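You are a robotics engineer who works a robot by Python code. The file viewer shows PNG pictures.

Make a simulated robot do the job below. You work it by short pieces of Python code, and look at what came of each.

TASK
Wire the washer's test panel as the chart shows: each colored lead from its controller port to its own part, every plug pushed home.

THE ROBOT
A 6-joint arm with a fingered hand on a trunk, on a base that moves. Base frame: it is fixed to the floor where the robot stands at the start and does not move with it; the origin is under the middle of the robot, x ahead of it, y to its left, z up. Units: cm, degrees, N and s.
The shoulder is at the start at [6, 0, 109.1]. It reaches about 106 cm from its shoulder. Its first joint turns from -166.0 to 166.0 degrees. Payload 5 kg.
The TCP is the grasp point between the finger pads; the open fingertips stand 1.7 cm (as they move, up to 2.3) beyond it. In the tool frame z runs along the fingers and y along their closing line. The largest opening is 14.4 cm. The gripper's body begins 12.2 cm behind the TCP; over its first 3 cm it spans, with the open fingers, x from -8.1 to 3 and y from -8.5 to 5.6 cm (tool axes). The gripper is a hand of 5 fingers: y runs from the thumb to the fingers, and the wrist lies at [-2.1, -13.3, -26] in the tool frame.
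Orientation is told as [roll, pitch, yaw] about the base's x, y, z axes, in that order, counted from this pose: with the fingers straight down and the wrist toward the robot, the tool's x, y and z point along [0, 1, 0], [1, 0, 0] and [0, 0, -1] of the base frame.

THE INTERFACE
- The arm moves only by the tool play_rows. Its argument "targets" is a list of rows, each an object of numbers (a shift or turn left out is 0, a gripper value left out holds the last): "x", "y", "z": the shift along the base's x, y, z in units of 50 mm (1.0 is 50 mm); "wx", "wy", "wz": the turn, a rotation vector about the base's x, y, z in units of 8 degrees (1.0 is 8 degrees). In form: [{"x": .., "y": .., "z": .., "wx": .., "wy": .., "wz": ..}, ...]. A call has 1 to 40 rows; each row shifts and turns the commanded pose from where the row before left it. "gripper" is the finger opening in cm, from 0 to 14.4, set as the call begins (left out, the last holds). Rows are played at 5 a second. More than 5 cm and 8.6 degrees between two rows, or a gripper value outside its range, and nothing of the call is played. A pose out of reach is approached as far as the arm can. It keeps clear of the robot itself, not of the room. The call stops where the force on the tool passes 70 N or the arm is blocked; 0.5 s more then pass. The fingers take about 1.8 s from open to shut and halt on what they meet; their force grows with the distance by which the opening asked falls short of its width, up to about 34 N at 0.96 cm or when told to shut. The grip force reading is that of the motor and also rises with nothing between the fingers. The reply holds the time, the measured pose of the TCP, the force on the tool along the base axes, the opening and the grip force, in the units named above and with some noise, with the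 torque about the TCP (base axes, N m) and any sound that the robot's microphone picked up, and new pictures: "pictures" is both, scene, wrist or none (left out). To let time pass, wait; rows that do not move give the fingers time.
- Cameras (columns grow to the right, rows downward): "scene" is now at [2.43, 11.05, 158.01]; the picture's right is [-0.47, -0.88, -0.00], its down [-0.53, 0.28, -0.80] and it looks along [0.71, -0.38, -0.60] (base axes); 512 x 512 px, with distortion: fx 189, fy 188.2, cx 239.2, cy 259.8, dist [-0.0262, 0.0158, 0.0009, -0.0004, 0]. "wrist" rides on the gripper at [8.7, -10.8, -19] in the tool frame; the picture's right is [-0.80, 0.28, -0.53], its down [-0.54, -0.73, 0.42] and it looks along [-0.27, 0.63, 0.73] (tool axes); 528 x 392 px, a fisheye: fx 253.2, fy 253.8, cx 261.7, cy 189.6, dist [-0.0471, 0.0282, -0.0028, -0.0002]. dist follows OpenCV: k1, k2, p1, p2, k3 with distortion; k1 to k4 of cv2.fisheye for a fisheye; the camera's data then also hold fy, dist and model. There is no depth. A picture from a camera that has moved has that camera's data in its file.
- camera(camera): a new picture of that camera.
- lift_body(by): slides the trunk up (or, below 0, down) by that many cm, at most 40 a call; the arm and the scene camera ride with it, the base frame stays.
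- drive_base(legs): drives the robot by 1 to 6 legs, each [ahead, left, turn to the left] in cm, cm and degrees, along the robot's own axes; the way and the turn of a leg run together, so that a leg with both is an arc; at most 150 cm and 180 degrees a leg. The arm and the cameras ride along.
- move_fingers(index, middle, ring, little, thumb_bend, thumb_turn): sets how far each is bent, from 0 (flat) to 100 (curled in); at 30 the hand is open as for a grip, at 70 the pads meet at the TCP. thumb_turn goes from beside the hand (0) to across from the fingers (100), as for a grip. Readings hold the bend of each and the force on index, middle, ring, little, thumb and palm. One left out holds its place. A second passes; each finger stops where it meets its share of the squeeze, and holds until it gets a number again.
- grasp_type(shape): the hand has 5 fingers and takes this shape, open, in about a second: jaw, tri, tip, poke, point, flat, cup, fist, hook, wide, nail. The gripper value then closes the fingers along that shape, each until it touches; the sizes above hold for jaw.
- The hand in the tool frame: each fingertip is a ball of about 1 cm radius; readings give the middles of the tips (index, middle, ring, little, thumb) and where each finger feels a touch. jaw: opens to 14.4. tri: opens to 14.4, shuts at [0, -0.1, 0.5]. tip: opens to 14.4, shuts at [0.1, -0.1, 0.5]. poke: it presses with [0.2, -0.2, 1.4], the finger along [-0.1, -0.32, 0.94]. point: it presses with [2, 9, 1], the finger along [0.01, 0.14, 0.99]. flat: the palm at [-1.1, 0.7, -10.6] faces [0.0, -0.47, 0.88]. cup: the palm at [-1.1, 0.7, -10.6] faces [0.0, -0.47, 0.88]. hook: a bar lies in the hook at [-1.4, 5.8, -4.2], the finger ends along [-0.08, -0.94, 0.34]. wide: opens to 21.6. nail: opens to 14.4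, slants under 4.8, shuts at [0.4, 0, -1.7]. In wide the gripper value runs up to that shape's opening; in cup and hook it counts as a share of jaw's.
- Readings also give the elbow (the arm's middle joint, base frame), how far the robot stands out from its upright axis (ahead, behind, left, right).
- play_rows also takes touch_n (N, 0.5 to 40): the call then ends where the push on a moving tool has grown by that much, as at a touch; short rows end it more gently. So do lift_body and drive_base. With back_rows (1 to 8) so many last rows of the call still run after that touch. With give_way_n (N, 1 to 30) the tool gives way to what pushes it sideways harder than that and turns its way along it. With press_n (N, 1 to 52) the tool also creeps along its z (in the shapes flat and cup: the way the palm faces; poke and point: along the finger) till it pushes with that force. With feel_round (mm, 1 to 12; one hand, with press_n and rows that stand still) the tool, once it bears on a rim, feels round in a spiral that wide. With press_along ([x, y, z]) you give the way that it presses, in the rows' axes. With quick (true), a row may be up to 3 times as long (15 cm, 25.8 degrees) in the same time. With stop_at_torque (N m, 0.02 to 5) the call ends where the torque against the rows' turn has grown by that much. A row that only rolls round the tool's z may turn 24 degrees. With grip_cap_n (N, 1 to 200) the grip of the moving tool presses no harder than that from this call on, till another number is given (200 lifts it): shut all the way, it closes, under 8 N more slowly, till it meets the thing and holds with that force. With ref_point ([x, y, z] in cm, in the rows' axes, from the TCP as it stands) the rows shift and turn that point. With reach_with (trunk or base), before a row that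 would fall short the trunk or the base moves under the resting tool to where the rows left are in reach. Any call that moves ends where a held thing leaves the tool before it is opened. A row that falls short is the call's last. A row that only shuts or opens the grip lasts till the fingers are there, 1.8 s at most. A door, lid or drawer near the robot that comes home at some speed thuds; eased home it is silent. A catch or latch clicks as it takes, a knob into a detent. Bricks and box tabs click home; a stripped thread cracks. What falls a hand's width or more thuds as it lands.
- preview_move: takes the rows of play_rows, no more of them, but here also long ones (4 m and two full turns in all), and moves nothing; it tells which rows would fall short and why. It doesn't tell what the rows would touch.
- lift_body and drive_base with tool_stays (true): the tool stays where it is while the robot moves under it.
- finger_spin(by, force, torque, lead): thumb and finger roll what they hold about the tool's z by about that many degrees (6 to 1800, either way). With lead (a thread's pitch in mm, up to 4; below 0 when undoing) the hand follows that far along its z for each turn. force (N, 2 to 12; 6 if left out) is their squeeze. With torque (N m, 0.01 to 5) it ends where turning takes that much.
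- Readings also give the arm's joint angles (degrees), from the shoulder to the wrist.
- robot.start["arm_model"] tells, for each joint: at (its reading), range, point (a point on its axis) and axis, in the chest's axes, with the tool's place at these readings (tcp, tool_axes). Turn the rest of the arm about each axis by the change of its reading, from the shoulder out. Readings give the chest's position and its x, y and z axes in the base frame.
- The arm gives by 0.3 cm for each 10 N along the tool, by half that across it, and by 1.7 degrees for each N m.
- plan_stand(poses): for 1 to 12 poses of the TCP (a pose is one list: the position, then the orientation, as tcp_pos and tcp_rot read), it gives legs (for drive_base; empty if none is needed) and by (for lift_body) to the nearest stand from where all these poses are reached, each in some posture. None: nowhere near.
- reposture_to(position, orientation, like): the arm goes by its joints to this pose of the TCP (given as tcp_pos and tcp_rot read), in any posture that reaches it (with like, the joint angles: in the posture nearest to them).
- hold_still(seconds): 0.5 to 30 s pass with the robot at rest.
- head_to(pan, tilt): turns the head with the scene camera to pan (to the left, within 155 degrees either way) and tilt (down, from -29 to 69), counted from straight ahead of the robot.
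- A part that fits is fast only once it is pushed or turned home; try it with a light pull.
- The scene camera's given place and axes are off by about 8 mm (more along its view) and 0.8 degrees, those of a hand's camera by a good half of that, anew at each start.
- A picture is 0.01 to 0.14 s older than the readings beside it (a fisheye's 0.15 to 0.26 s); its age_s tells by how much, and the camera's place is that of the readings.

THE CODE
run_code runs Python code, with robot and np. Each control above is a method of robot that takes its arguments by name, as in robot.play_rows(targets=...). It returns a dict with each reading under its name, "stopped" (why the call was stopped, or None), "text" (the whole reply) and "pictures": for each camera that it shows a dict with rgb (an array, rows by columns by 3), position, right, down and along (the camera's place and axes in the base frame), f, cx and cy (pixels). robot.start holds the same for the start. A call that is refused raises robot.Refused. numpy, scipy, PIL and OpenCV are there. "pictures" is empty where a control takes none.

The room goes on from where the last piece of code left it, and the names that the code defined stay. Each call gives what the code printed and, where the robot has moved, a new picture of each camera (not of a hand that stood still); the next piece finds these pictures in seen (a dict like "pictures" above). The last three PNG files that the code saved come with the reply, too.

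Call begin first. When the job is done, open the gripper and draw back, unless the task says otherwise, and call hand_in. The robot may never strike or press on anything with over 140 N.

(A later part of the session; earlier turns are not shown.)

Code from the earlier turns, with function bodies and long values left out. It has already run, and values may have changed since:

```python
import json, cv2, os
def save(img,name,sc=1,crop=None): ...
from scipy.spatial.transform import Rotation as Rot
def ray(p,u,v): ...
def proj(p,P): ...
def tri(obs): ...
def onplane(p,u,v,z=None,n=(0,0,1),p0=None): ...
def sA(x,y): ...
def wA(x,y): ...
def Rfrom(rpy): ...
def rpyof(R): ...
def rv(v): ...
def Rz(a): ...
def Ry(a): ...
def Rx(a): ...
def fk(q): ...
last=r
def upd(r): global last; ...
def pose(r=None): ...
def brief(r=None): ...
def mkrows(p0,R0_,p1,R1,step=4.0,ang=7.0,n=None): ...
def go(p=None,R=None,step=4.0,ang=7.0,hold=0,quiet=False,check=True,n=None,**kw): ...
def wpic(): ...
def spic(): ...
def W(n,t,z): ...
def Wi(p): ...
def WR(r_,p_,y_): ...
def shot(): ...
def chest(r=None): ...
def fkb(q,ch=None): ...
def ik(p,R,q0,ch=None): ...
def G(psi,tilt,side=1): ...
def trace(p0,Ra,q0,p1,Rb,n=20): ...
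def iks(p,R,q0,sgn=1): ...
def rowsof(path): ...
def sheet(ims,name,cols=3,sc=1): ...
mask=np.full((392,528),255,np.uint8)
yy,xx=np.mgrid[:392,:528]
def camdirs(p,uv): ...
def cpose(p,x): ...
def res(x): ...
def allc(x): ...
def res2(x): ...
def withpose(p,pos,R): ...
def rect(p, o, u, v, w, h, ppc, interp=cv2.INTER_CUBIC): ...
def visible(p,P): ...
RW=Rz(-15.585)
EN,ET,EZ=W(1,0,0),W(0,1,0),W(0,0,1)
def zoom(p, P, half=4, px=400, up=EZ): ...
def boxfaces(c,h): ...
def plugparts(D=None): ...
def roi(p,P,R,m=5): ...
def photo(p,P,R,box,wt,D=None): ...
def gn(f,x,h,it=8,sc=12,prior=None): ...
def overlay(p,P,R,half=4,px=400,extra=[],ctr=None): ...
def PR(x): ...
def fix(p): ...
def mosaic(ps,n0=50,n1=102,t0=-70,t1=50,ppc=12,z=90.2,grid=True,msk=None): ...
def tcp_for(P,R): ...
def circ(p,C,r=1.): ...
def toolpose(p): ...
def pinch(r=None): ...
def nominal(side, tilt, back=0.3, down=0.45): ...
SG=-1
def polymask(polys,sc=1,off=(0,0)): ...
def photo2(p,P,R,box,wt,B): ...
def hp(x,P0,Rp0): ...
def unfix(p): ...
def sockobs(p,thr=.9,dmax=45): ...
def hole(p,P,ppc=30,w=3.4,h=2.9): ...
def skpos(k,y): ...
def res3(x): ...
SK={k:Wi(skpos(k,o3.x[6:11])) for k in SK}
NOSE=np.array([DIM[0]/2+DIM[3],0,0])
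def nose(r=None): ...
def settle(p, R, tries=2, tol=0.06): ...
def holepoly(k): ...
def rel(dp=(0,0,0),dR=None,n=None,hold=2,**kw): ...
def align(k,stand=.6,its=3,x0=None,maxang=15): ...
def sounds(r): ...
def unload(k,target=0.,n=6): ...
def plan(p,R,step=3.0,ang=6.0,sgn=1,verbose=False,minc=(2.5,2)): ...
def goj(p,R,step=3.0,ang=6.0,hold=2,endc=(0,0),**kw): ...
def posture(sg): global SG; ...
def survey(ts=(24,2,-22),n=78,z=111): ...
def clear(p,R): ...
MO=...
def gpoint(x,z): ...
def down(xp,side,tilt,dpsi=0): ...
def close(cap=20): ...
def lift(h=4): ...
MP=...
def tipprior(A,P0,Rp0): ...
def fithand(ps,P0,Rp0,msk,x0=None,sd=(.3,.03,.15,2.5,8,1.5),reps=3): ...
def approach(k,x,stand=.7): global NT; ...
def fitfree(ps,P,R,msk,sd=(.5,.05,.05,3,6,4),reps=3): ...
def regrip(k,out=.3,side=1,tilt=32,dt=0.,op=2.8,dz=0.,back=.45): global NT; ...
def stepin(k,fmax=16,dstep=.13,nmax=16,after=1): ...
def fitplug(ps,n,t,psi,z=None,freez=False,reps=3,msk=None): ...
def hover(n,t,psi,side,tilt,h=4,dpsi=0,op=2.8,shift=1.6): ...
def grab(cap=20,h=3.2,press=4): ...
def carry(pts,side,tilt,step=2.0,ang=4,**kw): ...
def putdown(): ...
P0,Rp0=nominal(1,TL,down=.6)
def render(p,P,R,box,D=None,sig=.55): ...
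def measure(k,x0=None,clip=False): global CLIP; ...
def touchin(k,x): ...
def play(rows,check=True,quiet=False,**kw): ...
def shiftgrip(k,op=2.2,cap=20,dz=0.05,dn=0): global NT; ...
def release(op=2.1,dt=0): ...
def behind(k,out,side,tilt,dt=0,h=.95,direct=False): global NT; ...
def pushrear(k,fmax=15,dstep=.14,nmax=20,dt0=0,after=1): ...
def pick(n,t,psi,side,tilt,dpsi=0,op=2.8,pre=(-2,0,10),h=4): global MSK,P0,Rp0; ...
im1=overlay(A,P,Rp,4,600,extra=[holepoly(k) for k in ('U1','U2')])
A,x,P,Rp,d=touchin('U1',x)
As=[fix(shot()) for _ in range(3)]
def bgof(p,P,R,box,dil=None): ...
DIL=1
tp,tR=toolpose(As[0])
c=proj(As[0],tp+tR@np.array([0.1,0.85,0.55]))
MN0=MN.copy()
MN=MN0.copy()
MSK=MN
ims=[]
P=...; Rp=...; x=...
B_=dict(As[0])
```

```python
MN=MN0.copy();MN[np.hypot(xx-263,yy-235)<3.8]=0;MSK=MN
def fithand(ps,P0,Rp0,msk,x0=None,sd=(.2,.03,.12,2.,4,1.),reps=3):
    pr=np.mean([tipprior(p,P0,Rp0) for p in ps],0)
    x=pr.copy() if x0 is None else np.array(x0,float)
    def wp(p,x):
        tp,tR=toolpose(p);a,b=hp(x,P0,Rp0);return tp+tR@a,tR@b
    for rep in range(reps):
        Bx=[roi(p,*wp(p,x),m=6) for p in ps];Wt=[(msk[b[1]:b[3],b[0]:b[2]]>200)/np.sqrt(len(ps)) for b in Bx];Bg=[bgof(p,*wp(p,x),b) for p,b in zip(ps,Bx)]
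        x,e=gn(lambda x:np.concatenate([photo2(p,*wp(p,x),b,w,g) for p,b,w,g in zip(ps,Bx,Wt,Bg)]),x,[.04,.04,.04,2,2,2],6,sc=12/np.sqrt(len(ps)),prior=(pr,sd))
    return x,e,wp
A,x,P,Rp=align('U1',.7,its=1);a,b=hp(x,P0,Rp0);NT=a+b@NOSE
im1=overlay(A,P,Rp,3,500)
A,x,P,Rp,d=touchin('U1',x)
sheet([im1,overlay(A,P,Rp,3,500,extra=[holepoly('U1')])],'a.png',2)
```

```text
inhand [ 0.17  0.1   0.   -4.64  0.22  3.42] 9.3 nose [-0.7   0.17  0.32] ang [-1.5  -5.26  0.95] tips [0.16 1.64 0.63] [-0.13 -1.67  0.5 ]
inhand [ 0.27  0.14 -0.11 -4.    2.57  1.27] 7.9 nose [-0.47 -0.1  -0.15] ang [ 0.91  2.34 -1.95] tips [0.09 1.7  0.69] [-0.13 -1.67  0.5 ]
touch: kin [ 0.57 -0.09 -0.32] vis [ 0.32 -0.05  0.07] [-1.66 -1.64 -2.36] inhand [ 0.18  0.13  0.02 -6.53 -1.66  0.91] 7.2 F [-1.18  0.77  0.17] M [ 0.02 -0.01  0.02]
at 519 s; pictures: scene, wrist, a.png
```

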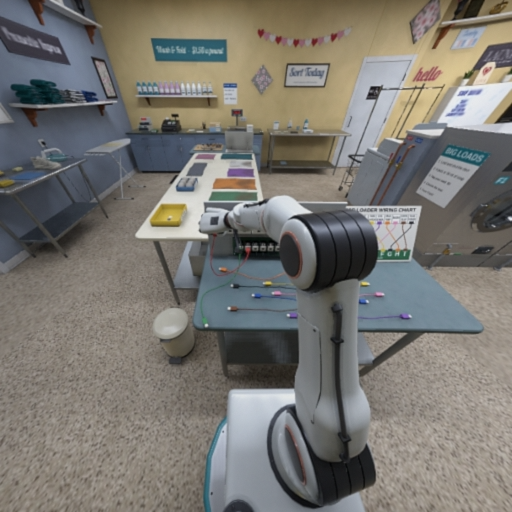

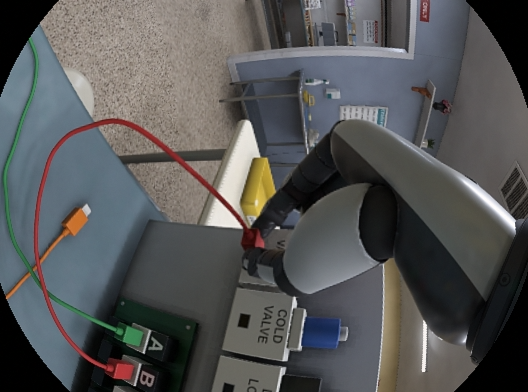

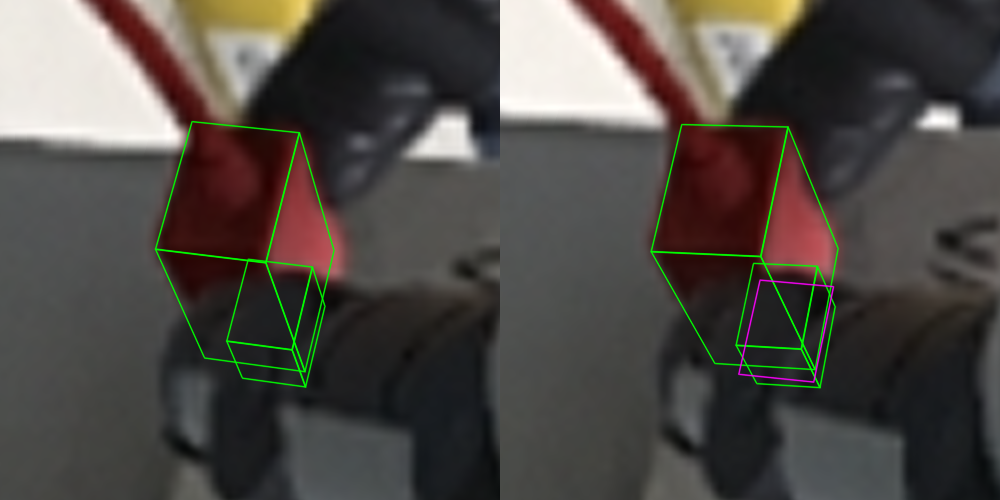

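```python
sn=stepin('U1',fmax=15,nmax=14)
A,x,e,P,Rp,d,ang=measure('U1',x,True);print(x,e,d,ang)
sheet([overlay(A,P,Rp,3,500,extra=[holepoly('U1')])],'a.png',1)
```

```text
['heard: snap']
0.60:(-2,0,0|-0.2) 0.66:(-4,1,-0|-0.1) 0.74:(-5,1,0|-0.1) 0.96:(-5,0,-0|-0.1) 0.97:(-6,0,0|-0.1) 1.03:(-8,-0,0|-0.1) 1.08:(-9,0,0|-0.1) 1.14:(-12,1,0|-0.1) 1.15:(-12,0,-0|-0.1) 1.35:(-11,-1,-0|-0.1) 1.55:(-13,-1,0|-0.1)heard: snap
snap True tips [0.13, 1.6, 0.58] [0.01, -1.59, 0.39] M [-0.01  0.06 -0.02] w 0.83 22.3
[ 0.09  0.11 -0.03 -4.25  1.23 -0.91] 6.057232171732834 [ 1.36 -0.14 -0.06] [ 0.65  1.4  -3.91]
at 529 s; pictures: scene, wrist, a.png
```

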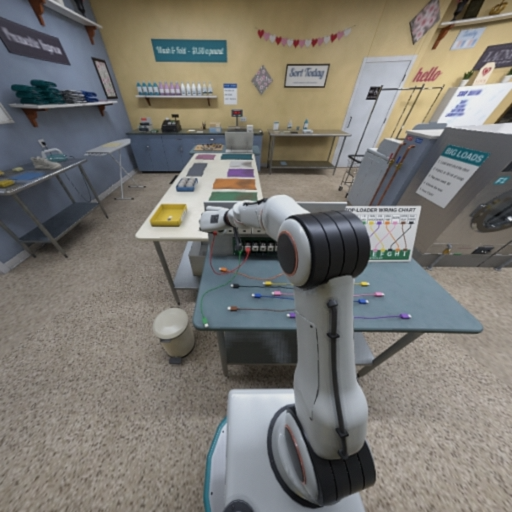

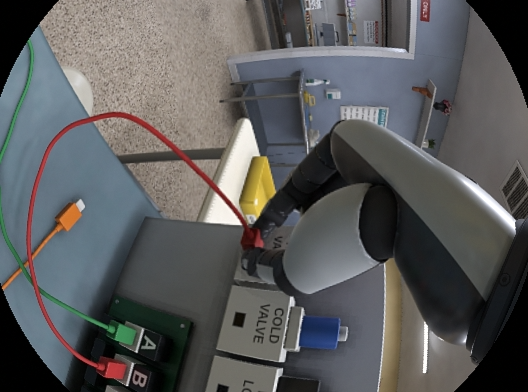

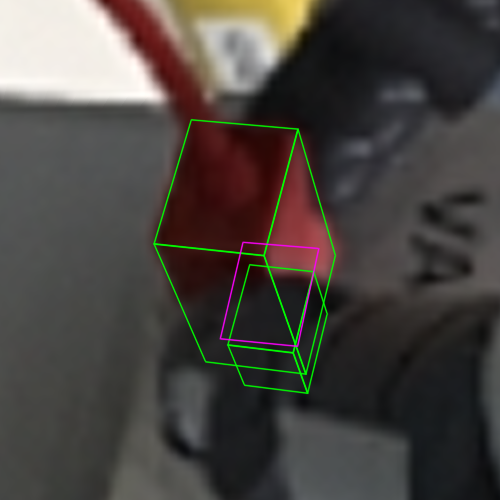

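```python
unload('U1',2.5)
release(2.8)
A=fix(shot());save(overlay(A,W(*SK['U1'])-EN*1.4,RW,4,500),'b.png')
R=G(0,45,-1);goj(tcp_for(W(80,30,118),R),R,quiet=True);goj(tcp_for(W(76,-8,108),R),R,quiet=True)
x=pick(64.8,-14.8,-90,-1,45)
```

```text
unload [ 1.35 -0.07 -0.07] [ 3.12  0.11 -0.82] []
open 2.79 [0.1, 0.0, 0.1, 0.0, 0.0, 0.1] [ 0.88 -0.07 -0.21]
released [ 91.49  41.7  114.92] 2.79 [-0.29  0.06  0.07]
joint 20 clear [11.34  8.56] q1 [ 24.  -7.   0. 145.  61. -24. -94.]
plug [ 64.75 -14.65  90.62 -87.65] 7.4 q [22.9, 3.3, 0.0, 146.6, 46.7, -33.8, -72.5]
down [ 64.44 -14.35  91.27] want [ 64.73 -14.35  91.2 ] F [ 0.66 -0.31  1.21] [0.01, 0.06, 0.0] [0.0, 0.0, 0.1, 0.0, 0.0, 0.0] [0.03, 2.36, 0.54] [-0.11, -2.53, 0.43]
closed [ 64.48 -14.33  91.25] 0.88 [23.8, 0.1, 0.0, 0.1, 21.5, 0.0] [[0.12, 0.81, 0.69], None, None, None, [-0.25, -1.12, 0.48]] [0.3  0.15 4.73]
lifted [ 64.64 -14.39  94.41] 1.0 [10.7, 0.1, 0.1, 0.0, 10.6, 0.1] [[0.1, 0.65, 0.62], None, None, None, [-0.02, -1.08, 0.51]] [0.24, 1.35, 0.62] [-0.05, -1.91, 0.41] None
inhand [ 0.18 -0.17 -0.04 -5.63  3.07  2.27] 7.2
at 562 s; pictures: scene, wrist, b.png, a.png
```

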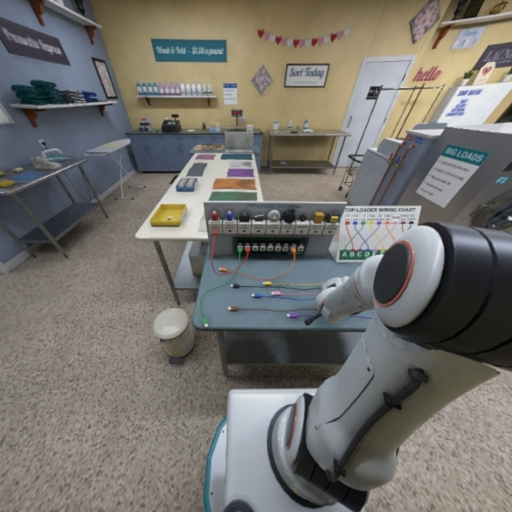

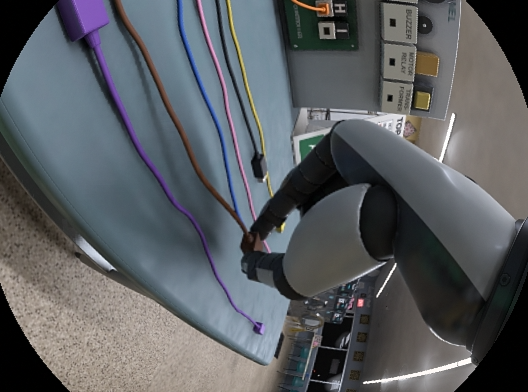

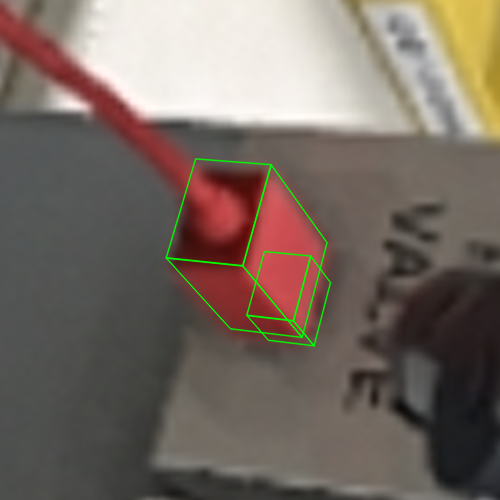

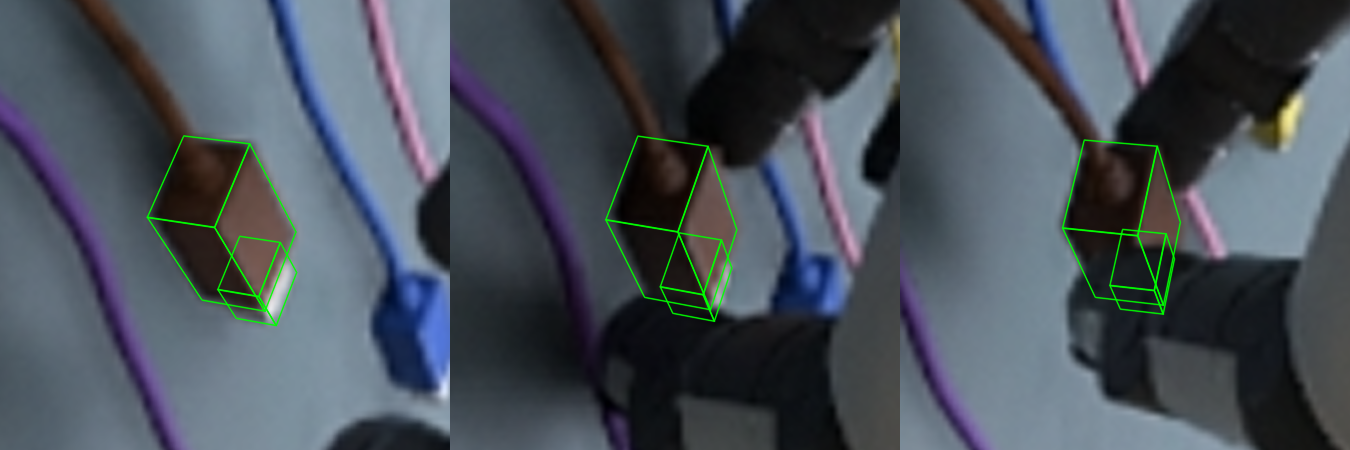

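```python
def fithand(ps,P0,Rp0,msk,x0=None,sd=(.2,.03,.12,2.,4,1.),reps=3):
    pr=np.mean([tipprior(p,P0,Rp0) for p in ps],0)
    x=pr.copy() if x0 is None else np.array(x0,float)
    def wp(p,x):
        tp,tR=toolpose(p);a,b=hp(x,P0,Rp0);return tp+tR@a,tR@b
    for rep in range(reps):
        Bx=[roi(p,*wp(p,x),m=6) for p in ps];Wt=[(msk[b[1]:b[3],b[0]:b[2]]>200)/np.sqrt(len(ps)) for b in Bx];Bg=[bgof(p,*wp(p,x),b,2 if rep<reps-1 else 1) for p,b in zip(ps,Bx)]
        x,e=gn(lambda x:np.concatenate([photo2(p,*wp(p,x),b,w,g) for p,b,w,g in zip(ps,Bx,Wt,Bg)]),x,[.04,.04,.04,2,2,2],6,sc=12/np.sqrt(len(ps)),prior=(pr,sd))
    return x,e,wp
def align(k,stand=.6,its=3,x0=None,maxang=15):
    xs=[]
    for i in range(its+1):
        A,x,e,P,Rp,d,ang=measure(k,x0);x0=x;xs.append(x[4])
        # pitch in the hand changes little: average it
        x=x.copy();x[4]=np.mean(xs);tp,tR=toolpose(A);a,b=hp(x,P0,Rp0);P,Rp=tp+tR@a,tR@b
        N=P+Rp@NOSE;d=Wi(N)-SK[k];ang=np.degrees(Rot.from_matrix(RW.T@Rp).as_rotvec())
        print('inhand',x0,round(e,1),'nose',d,'ang',ang)
        if i==its or (np.abs(d[1:]).max()<.08 and abs(d[0]+stand)<.25 and np.abs(ang).max()<2.5): break
        if np.abs(ang).max()>maxang or np.abs(d[1:]).max()>2: raise RuntimeError('too far off')
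        dR=RW@Rp.T if np.abs(ang).max()>2 else np.eye(3)
        Nn=W(*(SK[k]-[stand,0,0]));rel(Nn+dR@(tp-N)-tp,dR,hold=3)
    return A,x,P,Rp
def insert1(k,x):
    A,x,P,Rp=approach(k,x);im1=overlay(A,P,Rp,3.5,550,extra=[holepoly(k)])
    A,x,P,Rp,d=touchin(k,x)
    sheet([im1,overlay(A,P,Rp,3.5,550,extra=[holepoly(k)])],'a.png',2);return x,d
carry([(70,-9,107,-86),(81,-5,107,0),(89,-2.1,99.2,0)],-1,45)
x,d=insert1('I',x)
```

```text
carry [ 69.94  -8.76 107.01] 0.98 10.1 [ 0.88 -0.17  0.  ] [12.4, -7.2, 0.0, 135.2, 96.1, -25.8, -125.6]
joint 24 clear [17.04  2.88] q1 [ 39.  20.   0. 102. -95. -81.  29.]
carry [ 81.13  -5.11 106.8 ] 0.94 10.6 [ 0.49 -0.28  0.  ] [38.8, 20.7, 0.0, 101.7, -94.6, -81.3, 28.9]
carry [89.01 -2.03 99.45] 0.78 15.8 [-0.01  0.41 -0.5 ] [31.6, 33.2, 0.0, 94.0, -92.8, -72.1, 23.6]
clear at home [8.8 2.1]
inhand [ 0.58 -0.05 -0.02 -8.01  0.65  1.22] 3.8 nose [-1.71  0.03  0.07] ang [-0.27 -2.14  0.27]
inhand [ 0.53 -0.05  0.03 -7.8  -0.3   1.63] 4.1 nose [-0.94 -0.15  0.12] ang [ 0.46 -0.72  0.08]
inhand [ 0.59 -0.05  0.01 -8.27 -0.38  1.3 ] 3.8 nose [-0.37  0.05 -0.01] ang [ 0.01 -0.92 -0.1 ]
touch: kin [0.67 0.01 0.03] vis [0.71 0.14 0.03] [-1.06 -1.96  1.77] inhand [ 0.66 -0.05 -0.02 -9.34 -0.95  3.39] 3.5 F [-1.18 -0.98  0.55] M [-0.02  0.02 -0.01]
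at 581 s; pictures: scene, wrist, a.png
```

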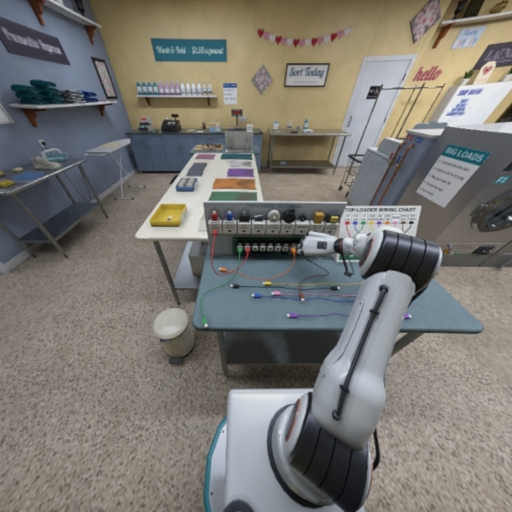

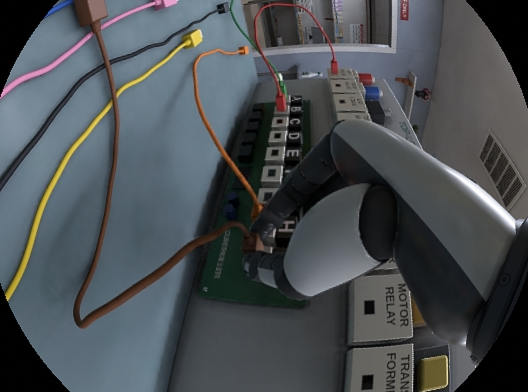

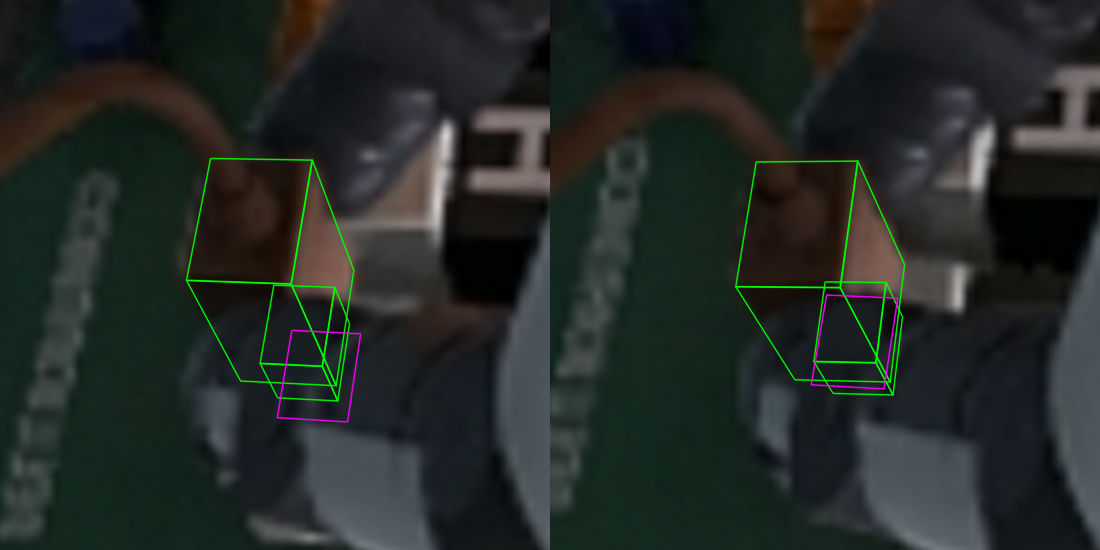

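```python
sn=stepin('I',fmax=15,nmax=14)
if sn:
    unload('I',2.5);release(2.2,-.12)
    A=fix(shot());sheet([overlay(A,W(*SK[k])-EN*1.4,RW,4,500) for k in 'HI'],'b.png',2)
```

```text
['heard: snap']
0.69:(-2,-0,0|-0.3) 0.83:(-3,-0,1|-0.6) 0.88:(-4,1,0|-0.4) 0.92:(-5,-0,1|-0.4) 0.97:(-7,-0,-0|-0.4) 0.99:(-8,0,0|-0.4) 0.98:(-10,0,1|-0.3) 1.13:(-12,-0,2|-0.3) 1.36:(-11,1,0|-0.3) 1.49:(-10,-0,-0|-0.4)heard: snap 1.46:(-11,-1,-1|-0.4)
snap True tips [0.11, 1.52, 0.68] [-0.33, -1.82, 0.42] M [-0.04  0.09 -0.04] w 0.85 21.8
unload [ 1.53 -0.08  0.08] [ 2.57 -0.75 -0.63] []
open 2.37 [0.9, 0.0, 0.1, 0.0, 0.0, 0.0] [ 0.22 -1.36  0.41]
released [ 91.39  -2.22 104.09] 2.31 [-0.26  0.08  0.2 ]
at 599 s; pictures: scene, wrist, b.png
```

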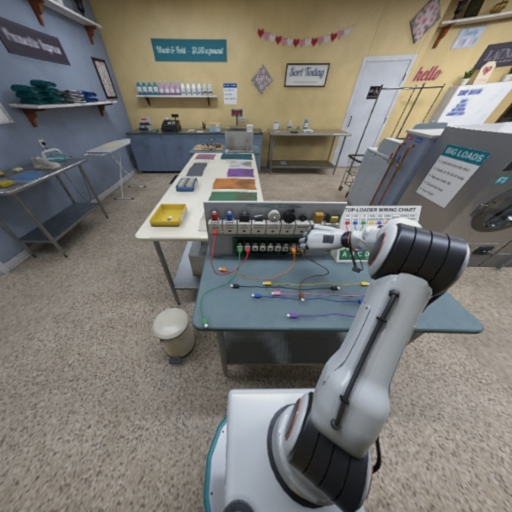

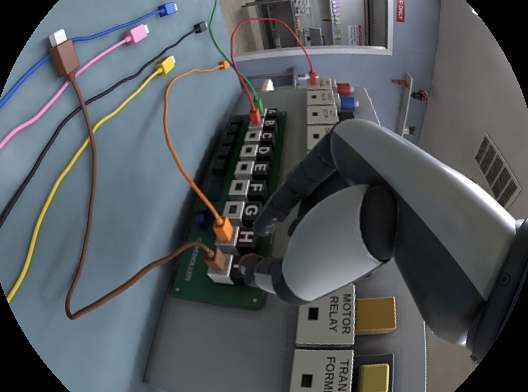

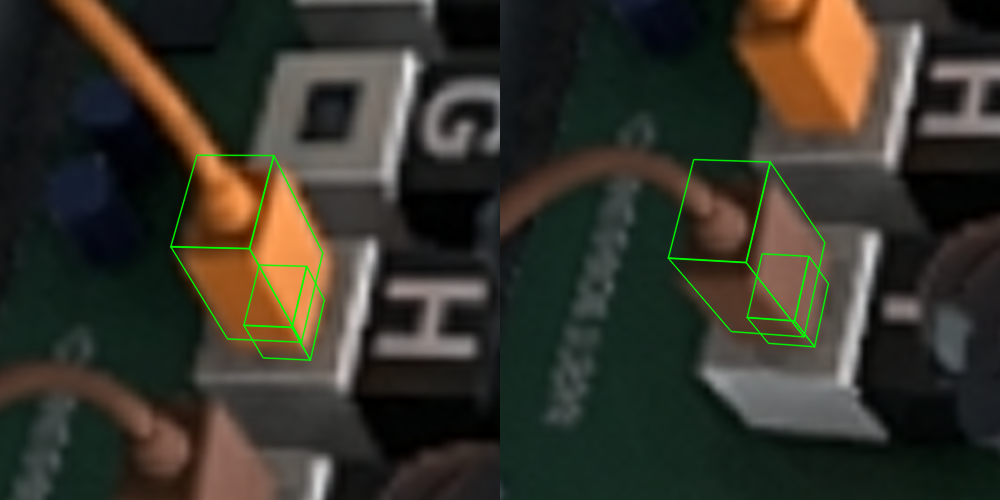

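```python
rel(W(-5,0,6),gripper=2.8)
R=G(0,45,-1);goj(tcp_for(W(74,-3,114),R),R,quiet=True)
def posture(sg):
    global SG
    if sg==SG: return
    if SG==1 or abs(last['joint angles'][4])<60 or last['joint angles'][4]>0:
        mid=G(-90,30,-1) if SG==-1 else WR(0,0,0)
        goj(W(68,5,116),mid,quiet=True)
    else:
        goj(W(70,5,118),G(-10,35,-1),quiet=True)
    R=G(-90,35,-1) if sg==-1 else WR(0,0,0);p=W(68,3,116);q=iks(p,R,last['joint angles'],sg)
    r=upd(robot.reposture_to(position=[float(a) for a in p],orientation=[float(a) for a in rpyof(R)],like=[float(a) for a in q]));brief();SG=sg
posture(1)
SV=survey((24,0,-22),n=76,z=113);save(mosaic(SV,z=90.4,t0=-50),'a.png')
```

```text
t 611.0 pos [66.23, -15.44, 115.97] rot [-0.2, 0.3, -15.5] F [0.4, 0.0, -0.6] M [-0.02, 0.01, 0.0] w 2.81 gf 0.0 ff [0.0, 0.0, 0.0, 0.0, 0.0, 0.0] q [22.8, -15.0, 0.0, 120.3, 6.8, 48.4, -45.5]
at 621 s; pictures: scene, wrist, a.png
```

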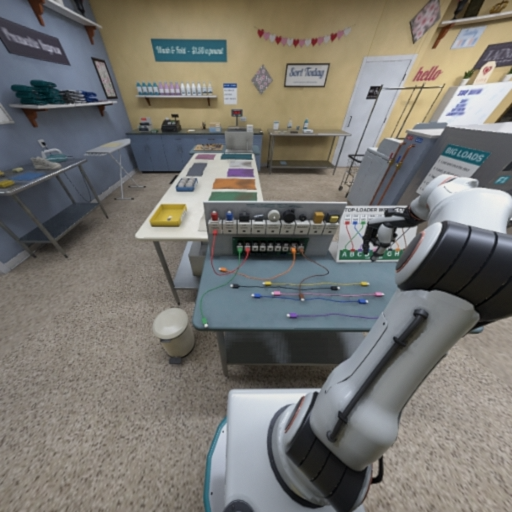

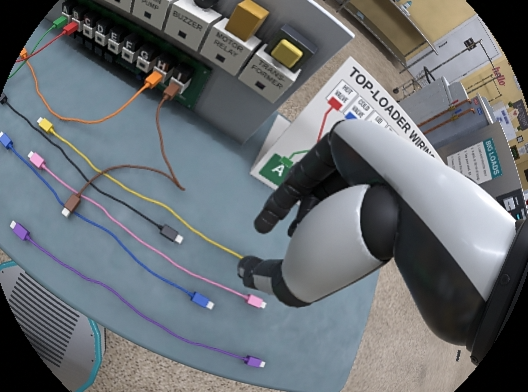

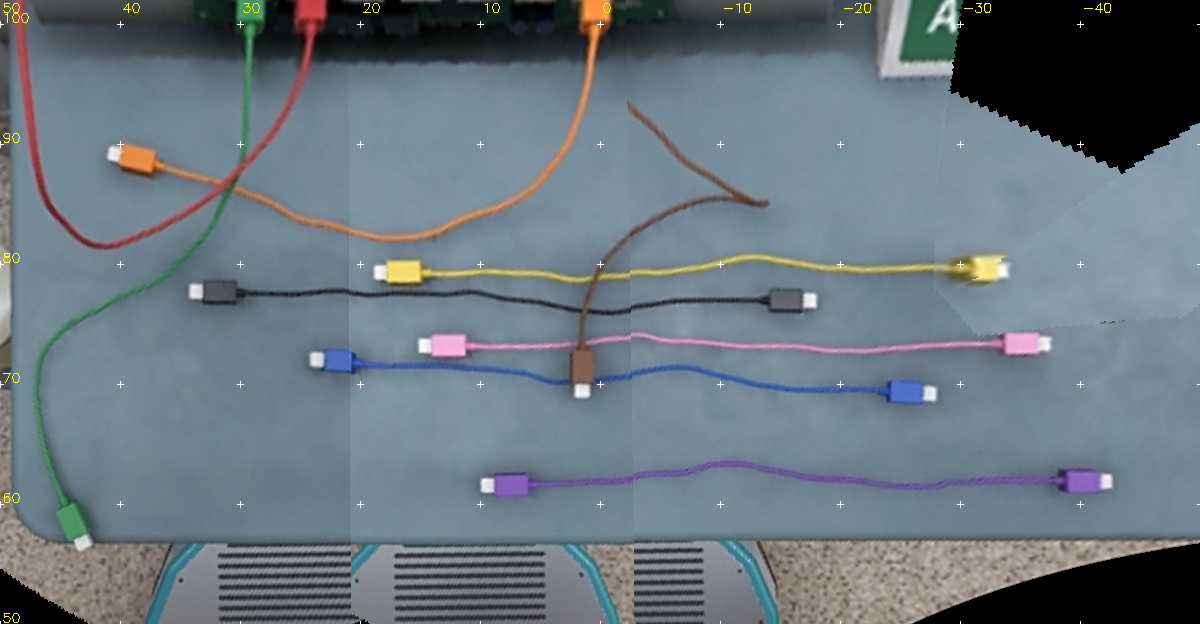

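```python
x0,e=fitplug([SV[1],SV[0],SV[2]],71.4,1.5,180,freez=True);print(x0,e)
P,Rr=PR(x0);xf,e=fitfree([SV[1],SV[0],SV[2]],P,Rr,mask,sd=(1,1,1,20,20,10));print(xf,e,Wi(hp(xf,P,Rr)[0]))
ims=[overlay(p,*hp(xf,P,Rr),3,400) for p in SV]
TL=28;R=G(180,TL,1);print(iks(tcp_for(W(71.5,1.5,91.5),R),R,last['joint angles']),clear(tcp_for(W(71.5,1.5,91.5),R),R))
goj(tcp_for(W(69,1.5,106),R),R)
A,xp=hover(x0[0],x0[1],x0[3],1,TL,h=4)
xg,e=fitfree([A],*hp(xf,P,Rr),MO,sd=(1,1,.05,10,10,10));Pb,Rb=hp(xg,*hp(xf,P,Rr));print(xg,e,Wi(Pb),Rot.from_matrix(RW.T@Rb).as_euler('xyz',degrees=True))
sheet(ims+[overlay(A,Pb,Rb,3,400)],'a.png',4)
```

```text
[ 71.42   1.53  90.86 177.99] 9.38881653616678
[-0.02 -0.    0.01 -1.62 -5.78  0.33] 8.715403009159818 [71.45  1.53 90.87]
[  23.03   54.99    0.     65.18  -16.84  121.42 -149.42] (np.float64(1.4723790422177672), np.float64(5.672218700878048))
t 625.0 pos [66.95, -17.25, 106.31] rot [27.8, 0.1, 74.5] F [-0.98, 0.79, -0.06] M [-0.01, 0.03, 0.01] w 2.81 gf 0.0 ff [0.0, 0.1, 0.0, 0.0, 0.1, 0.1] q [24.0, 41.1, 0.0, 67.8, -27.9, 139.1, -157.0] 
plug [ 71.37   1.71  90.62 176.81] 7.0 q [24.6, 52.9, 0.0, 62.9, -19.8, 127.5, -150.9]
[ 0.08 -0.05 -0.04  0.29  0.85  0.09] 6.820875466330711 [71.36  1.58 90.84] [ -1.36  -4.91 178.48]
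at 627 s; pictures: scene, wrist, a.png
```

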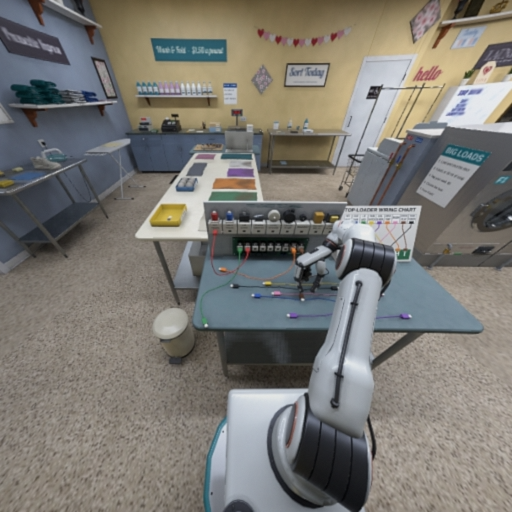

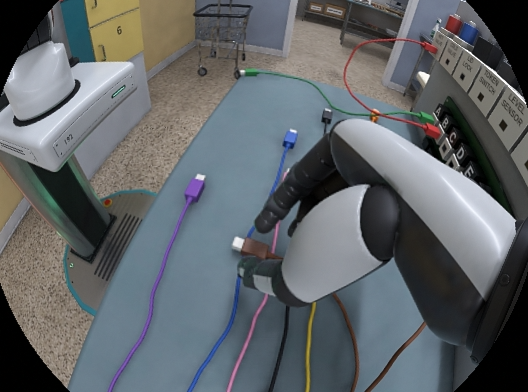

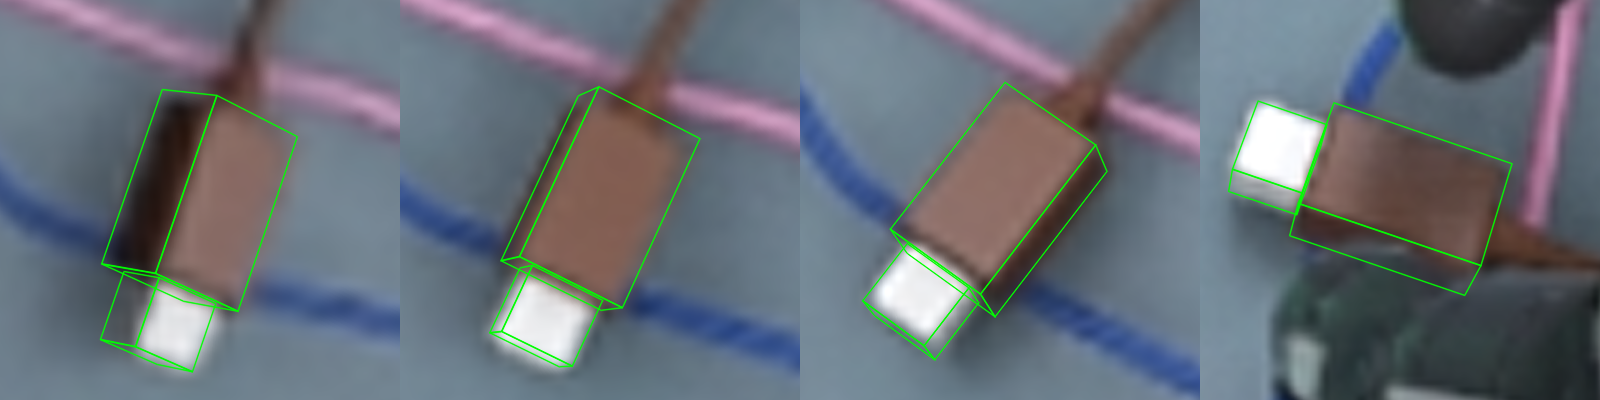

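```python
xp=np.array([71.38,1.58,90.85,178.3])
down(xp,1,TL);A3=fix(shot());im2=overlay(A3,Pb,Rb,4,500)
A=grab();TL=24;P0,Rp0=nominal(1,TL,down=.5);MSK=MP
x,e,wp=fithand([A],P0,Rp0,MSK);print('inhand',x,round(e,1))
sheet([im2,overlay(A,*wp(A,x),4,500)],'a.png',2)
```

```text
down [71.64  1.55 91.62] want [71.68  1.57 91.2 ] F [0.47 0.76 1.46] [-0.03, -0.02, -0.02] [0.0, 0.1, 0.0, 0.0, 1.9, 0.0] [0.12, 2.31, 0.53] [-0.01, -2.41, 0.46]
closed [71.66  1.4  91.4 ] 1.47 [15.5, 0.1, 0.0, 0.0, 17.2, 0.0] [[0.07, 0.73, 0.52], None, None, None, [-0.05, -1.29, 0.43]] [-0.21 -0.36  2.67]
lifted [71.69  1.38 94.66] 1.4 [7.5, 0.0, 0.0, 0.0, 7.6, 0.0] [[0.19, 0.72, 0.61], None, None, None, [0.16, -1.04, 0.46]] [0.18, 1.45, 0.62] [0.06, -2.0, 0.39] None
inhand [ 0.08  0.11  0.01 -0.33  0.84  1.24] 6.8
at 637 s; pictures: scene, wrist, a.png
```

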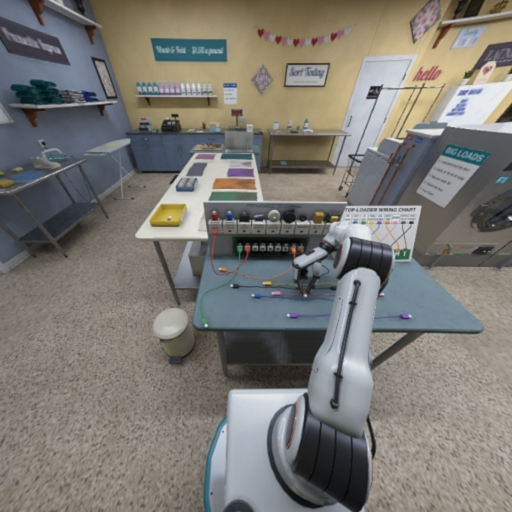

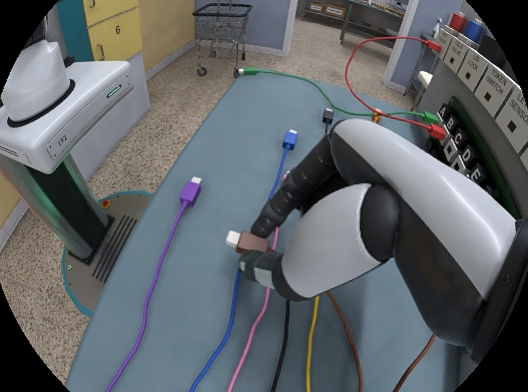

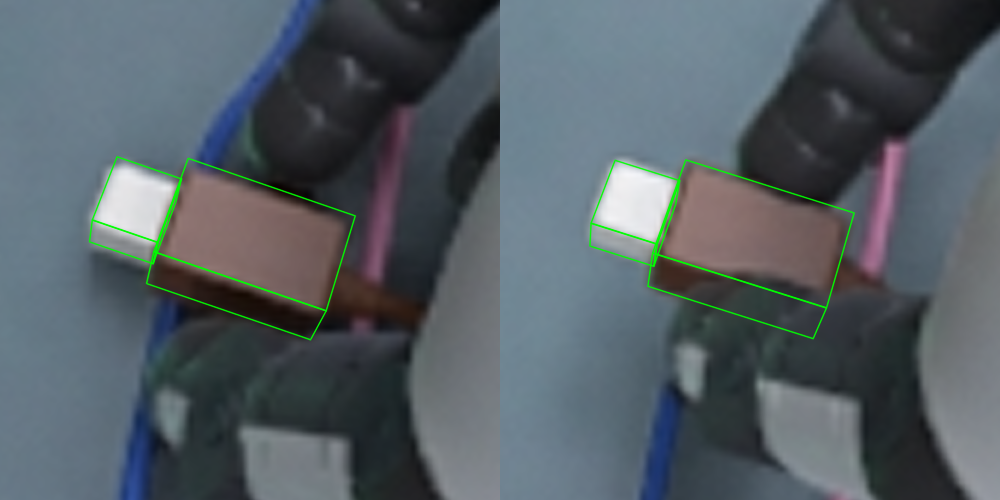

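```python
def carry(pts,side,tilt,step=2.0,ang=4,**kw):
    for n,t,z,psi in pts:
        R=G(psi,tilt,side);p=tcp_for(W(n,t,z),R);p0=pose()[0]
        path,c=plan(p,R,step,ang,SG)
        dev=max(np.linalg.norm((a-(p0+(p-p0)*i/(len(path)-1)))[:2]) for i,(a,_) in enumerate(path))
        if dev>6: raise RuntimeError('path strays %.1f'%dev)
        r=play(rowsof(path),quiet=True,**kw)
        print('carry',pinch(),r['width'],r['finger forces'][0],Wi(r['contact_force']),r['joint angles'])
        if r['stopped'] or r['finger forces'][0]<2: raise RuntimeError('lost/stopped')
carry([(70,1,108,165),(73,-2,112,100),(80,-5,112,40),(88,-7.1,110,0)],1,TL)
x,d=insert1('U8',x)
```

```text
carry [ 70.14   1.1  107.87] 1.38 7.7 [ 0.95 -0.05 -0.3 ] [27.9, 35.4, 0.0, 73.1, -12.6, 125.8, -140.6]
carry [ 72.81  -2.14 111.92] 1.5 8.7 [-0.18 -0.47 -0.5 ] [38.8, 12.2, 0.0, 100.8, 26.1, 76.1, -81.6]
carry [ 80.09  -5.03 112.17] 1.5 17.4 [ 0.44 -0.09 -0.1 ] [24.0, 0.6, 0.0, 114.2, -4.6, 25.7, 26.9]
carry [ 88.03  -7.11 109.91] 1.37 7.2 [0.57 0.57 0.3 ] [9.3, 17.9, 0.0, 96.3, -62.9, 55.7, 102.9]
clear at home [19.9  1.6]
inhand [ 0.12  0.07 -0.21  2.37 -4.07 -1.2 ] 7.7 nose [-1.47 -0.09 -0.3 ] ang [ 0.3   0.76 -1.54]
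inhand [ 0.12  0.07 -0.22  1.38 -4.04 -0.85] 7.2 nose [-0.8   0.17  0.22] ang [-0.78  0.88 -1.2 ]
inhand [ 0.13  0.05 -0.28  1.24 -4.38 -0.85] 7.7 nose [-0.54 -0.14 -0.22] ang [-0.83  0.73 -1.15]
touch: kin [ 0.01 -0.22 -0.29] vis [-0.06 -0.08  0.28] [-0.32 -2.53  1.88] inhand [ 0.1   0.15 -0.02  1.7  -7.5   2.19] 10.7 F [-3.16 -0.17 -0.4 ] M [ 0.01  0.05 -0.04]
at 661 s; pictures: scene, wrist, a.png
```

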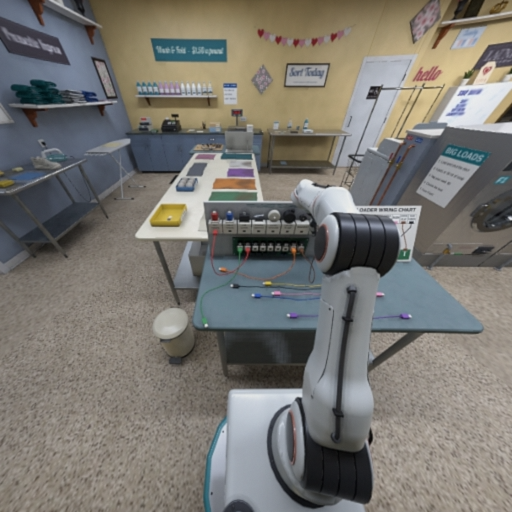

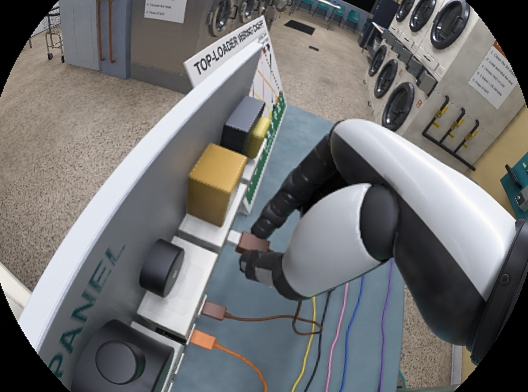

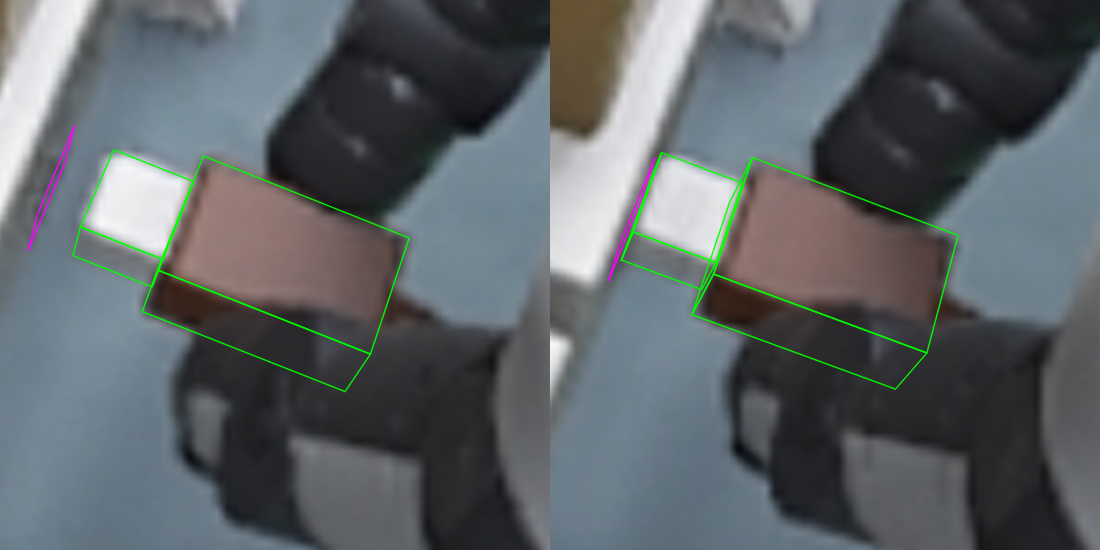

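```python
def retry(k,x,dt,dz):
    rel(W(-.6,0,0),hold=1);rel(W(0,dt,dz))
    print('pre',nose()-SK[k])
    A,x,P,Rp,d=touchin(k,x)
    save(overlay(A,P,Rp,3.5,550,extra=[holepoly(k)]),'a.png');return x,d
x=np.array([.12,.06,-.24,1.4,-4.2,-.9])
x,d=retry('U8',x,.17,.2)
```

```text
pre [-0.5   0.09  0.1 ]
touch: kin [ 0.22  0.   -0.05] vis [0.06 0.12 0.28] [-0.33 -3.34  0.28] inhand [ 0.12  0.09 -0.14  1.74 -8.23  0.47] 7.9 F [-1.76  0.02 -0.34] M [ 0.   -0.01  0.01]
at 665 s; pictures: scene, wrist, a.png
```

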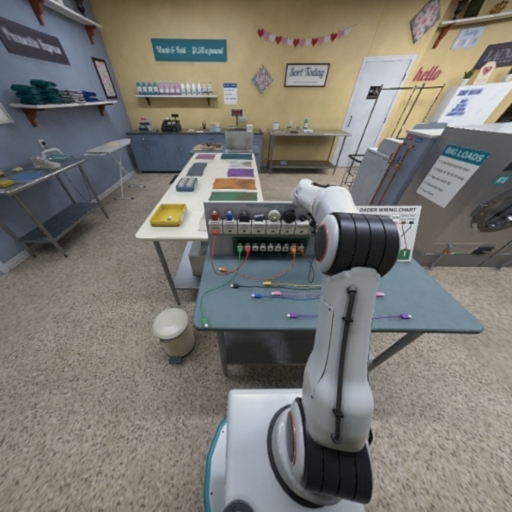

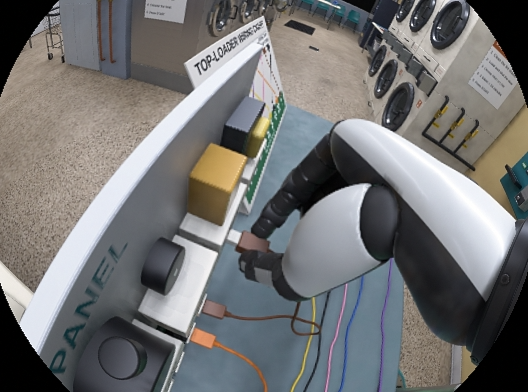

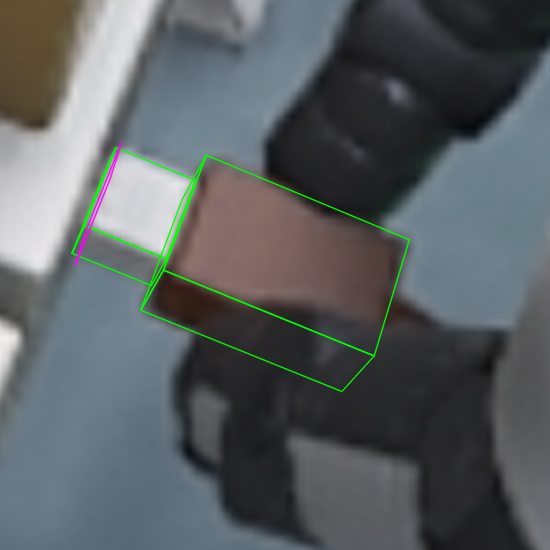

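```python
x,d=retry('U8',x,-.08,-.25)
```

```text
pre [-0.47 -0.02 -0.25]
touch: kin [ 0.15 -0.09 -0.29] vis [0.1  0.13 0.06] [ 0.32 -2.4   0.33] inhand [ 0.08  0.14 -0.06  2.38 -7.34  0.57] 8.4 F [-2.39 -0.21 -0.41] M [ 0.01  0.   -0.02]
at 669 s; pictures: scene, wrist, a.png
```

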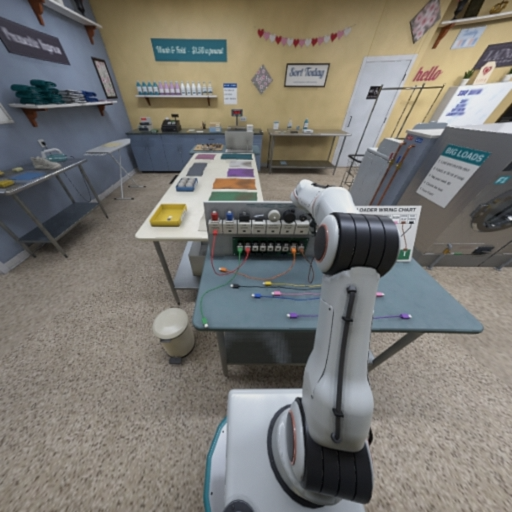

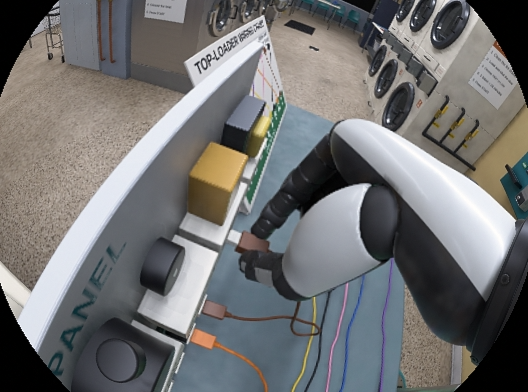

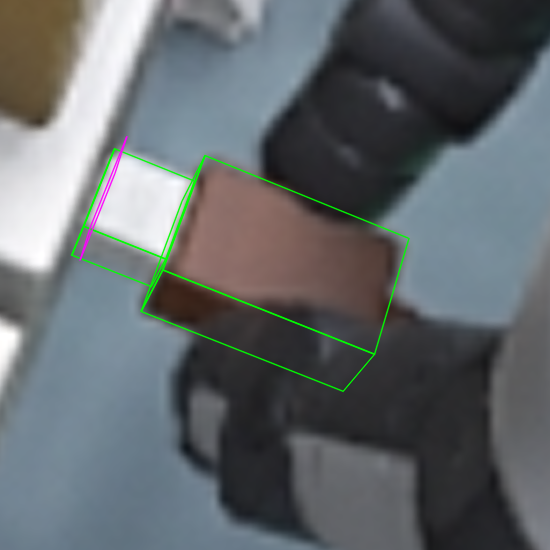

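```python
rel(W(-.4,0,0),hold=1);rel(W(0,.08,.25));print(nose()-SK['U8'])
def feel(k,mm=5,f=5):
    r=upd(robot.play_rows(targets=[{}]*5,press_n=f,press_along=[float(a) for a in EN],feel_round=mm));brief();print('nose',nose()-SK[k],Wi(r['contact_force']))
feel('U8')
A,x,e,P,Rp,d,ang=measure('U8',x,True);print(x,e,d,ang,Wi(last['mean force']))
save(overlay(A,P,Rp,3.5,550,extra=[holepoly('U8')]),'a.png')
```

```text
[-0.18 -0.03  0.11]
t 689.1 pos [88.28, -32.4, 110.77] rot [19.1, -2.0, -105.9] F [-2.45, 0.38, -0.3] M [-0.01, 0.03, -0.06] w 1.24 gf 20.0 ff [18.7, 0.1, 0.0, 0.0, 18.2, 0.0] q [7.8, 30.3, 0.0, 76.7, -63.2, 67.9, 90.4] 
   >> touch: [[0.21, 0.82, 0.54], -, -, -, [0.09, -1.01, 0.38]]
   >> the tool went since the first touch: [-0.09, -0.3, 0.13]
nose [ 0.04 -0.31  0.14] [-5.08 -0.38  1.1 ]
[  0.02   0.04  -0.12   1.49 -13.61   0.53] 8.617304403918377 [-0.07 -0.22  0.76] [-0.59 -8.69  0.29] [-4.17 -0.48  0.6 ]
at 690 s; pictures: scene, wrist, a.png
```

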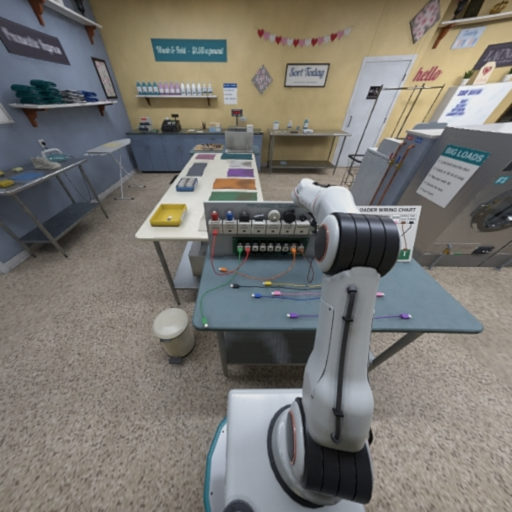

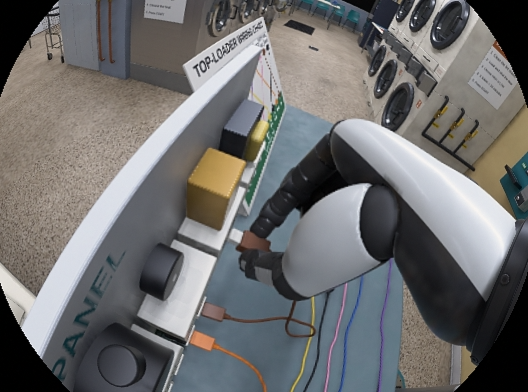

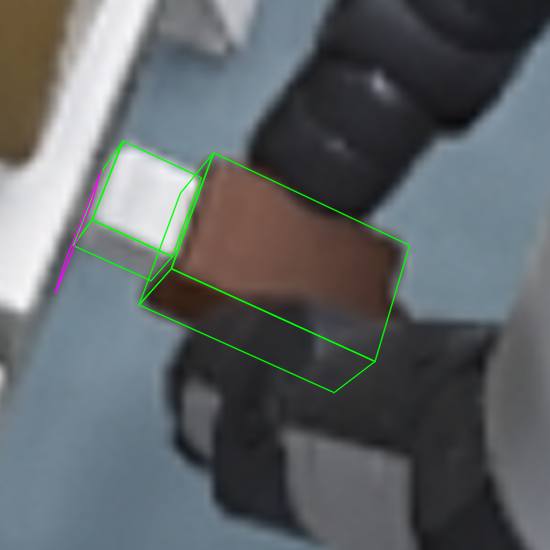

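```python
rel(W(-2,0,0));rel(W(-4,0,0))
carry([(86,-16,108,20),(86,-26,99,60)],1,15)
carry([(86,-27,93.5,60)],1,12)
A=fix(shot());x,e,wp=fithand([A],P0,Rp0,MSK,x,sd=(.2,.03,.12,2,15,1));P,Rp=wp(A,x);print(x,e,Rot.from_matrix(RW.T@Rp).as_euler('xyz',degrees=True))
im1=overlay(A,P,Rp,3.5,500)
putdown()
A=fix(shot());sheet([im1,overlay(A,W(86,-27,90.6),None,6,500)],'a.png',2)
```

```text
carry [ 86.15 -16.08 108.16] 1.15 16.7 [ 0.63 -0.76  0.2 ] [23.2, 20.1, 0.0, 92.9, -42.3, 41.5, 63.4]
carry [ 85.66 -25.65  99.12] 1.25 9.6 [-0.34  0.11  1.7 ] [41.6, 37.3, 0.0, 80.5, 27.3, 36.9, -41.3]
carry [ 86.   -27.    93.45] 1.14 9.2 [-0.06  0.6  -0.6 ] [41.1, 42.2, 0.0, 79.9, 29.0, 31.2, -43.2]
[  0.07   0.17  -0.14   1.46 -16.38  -1.35] 3.5099222132167673 [ 1.28 -4.27 58.81]
[ 86.18 -27.17  95.35]
at 707 s; pictures: scene, wrist, a.png
```

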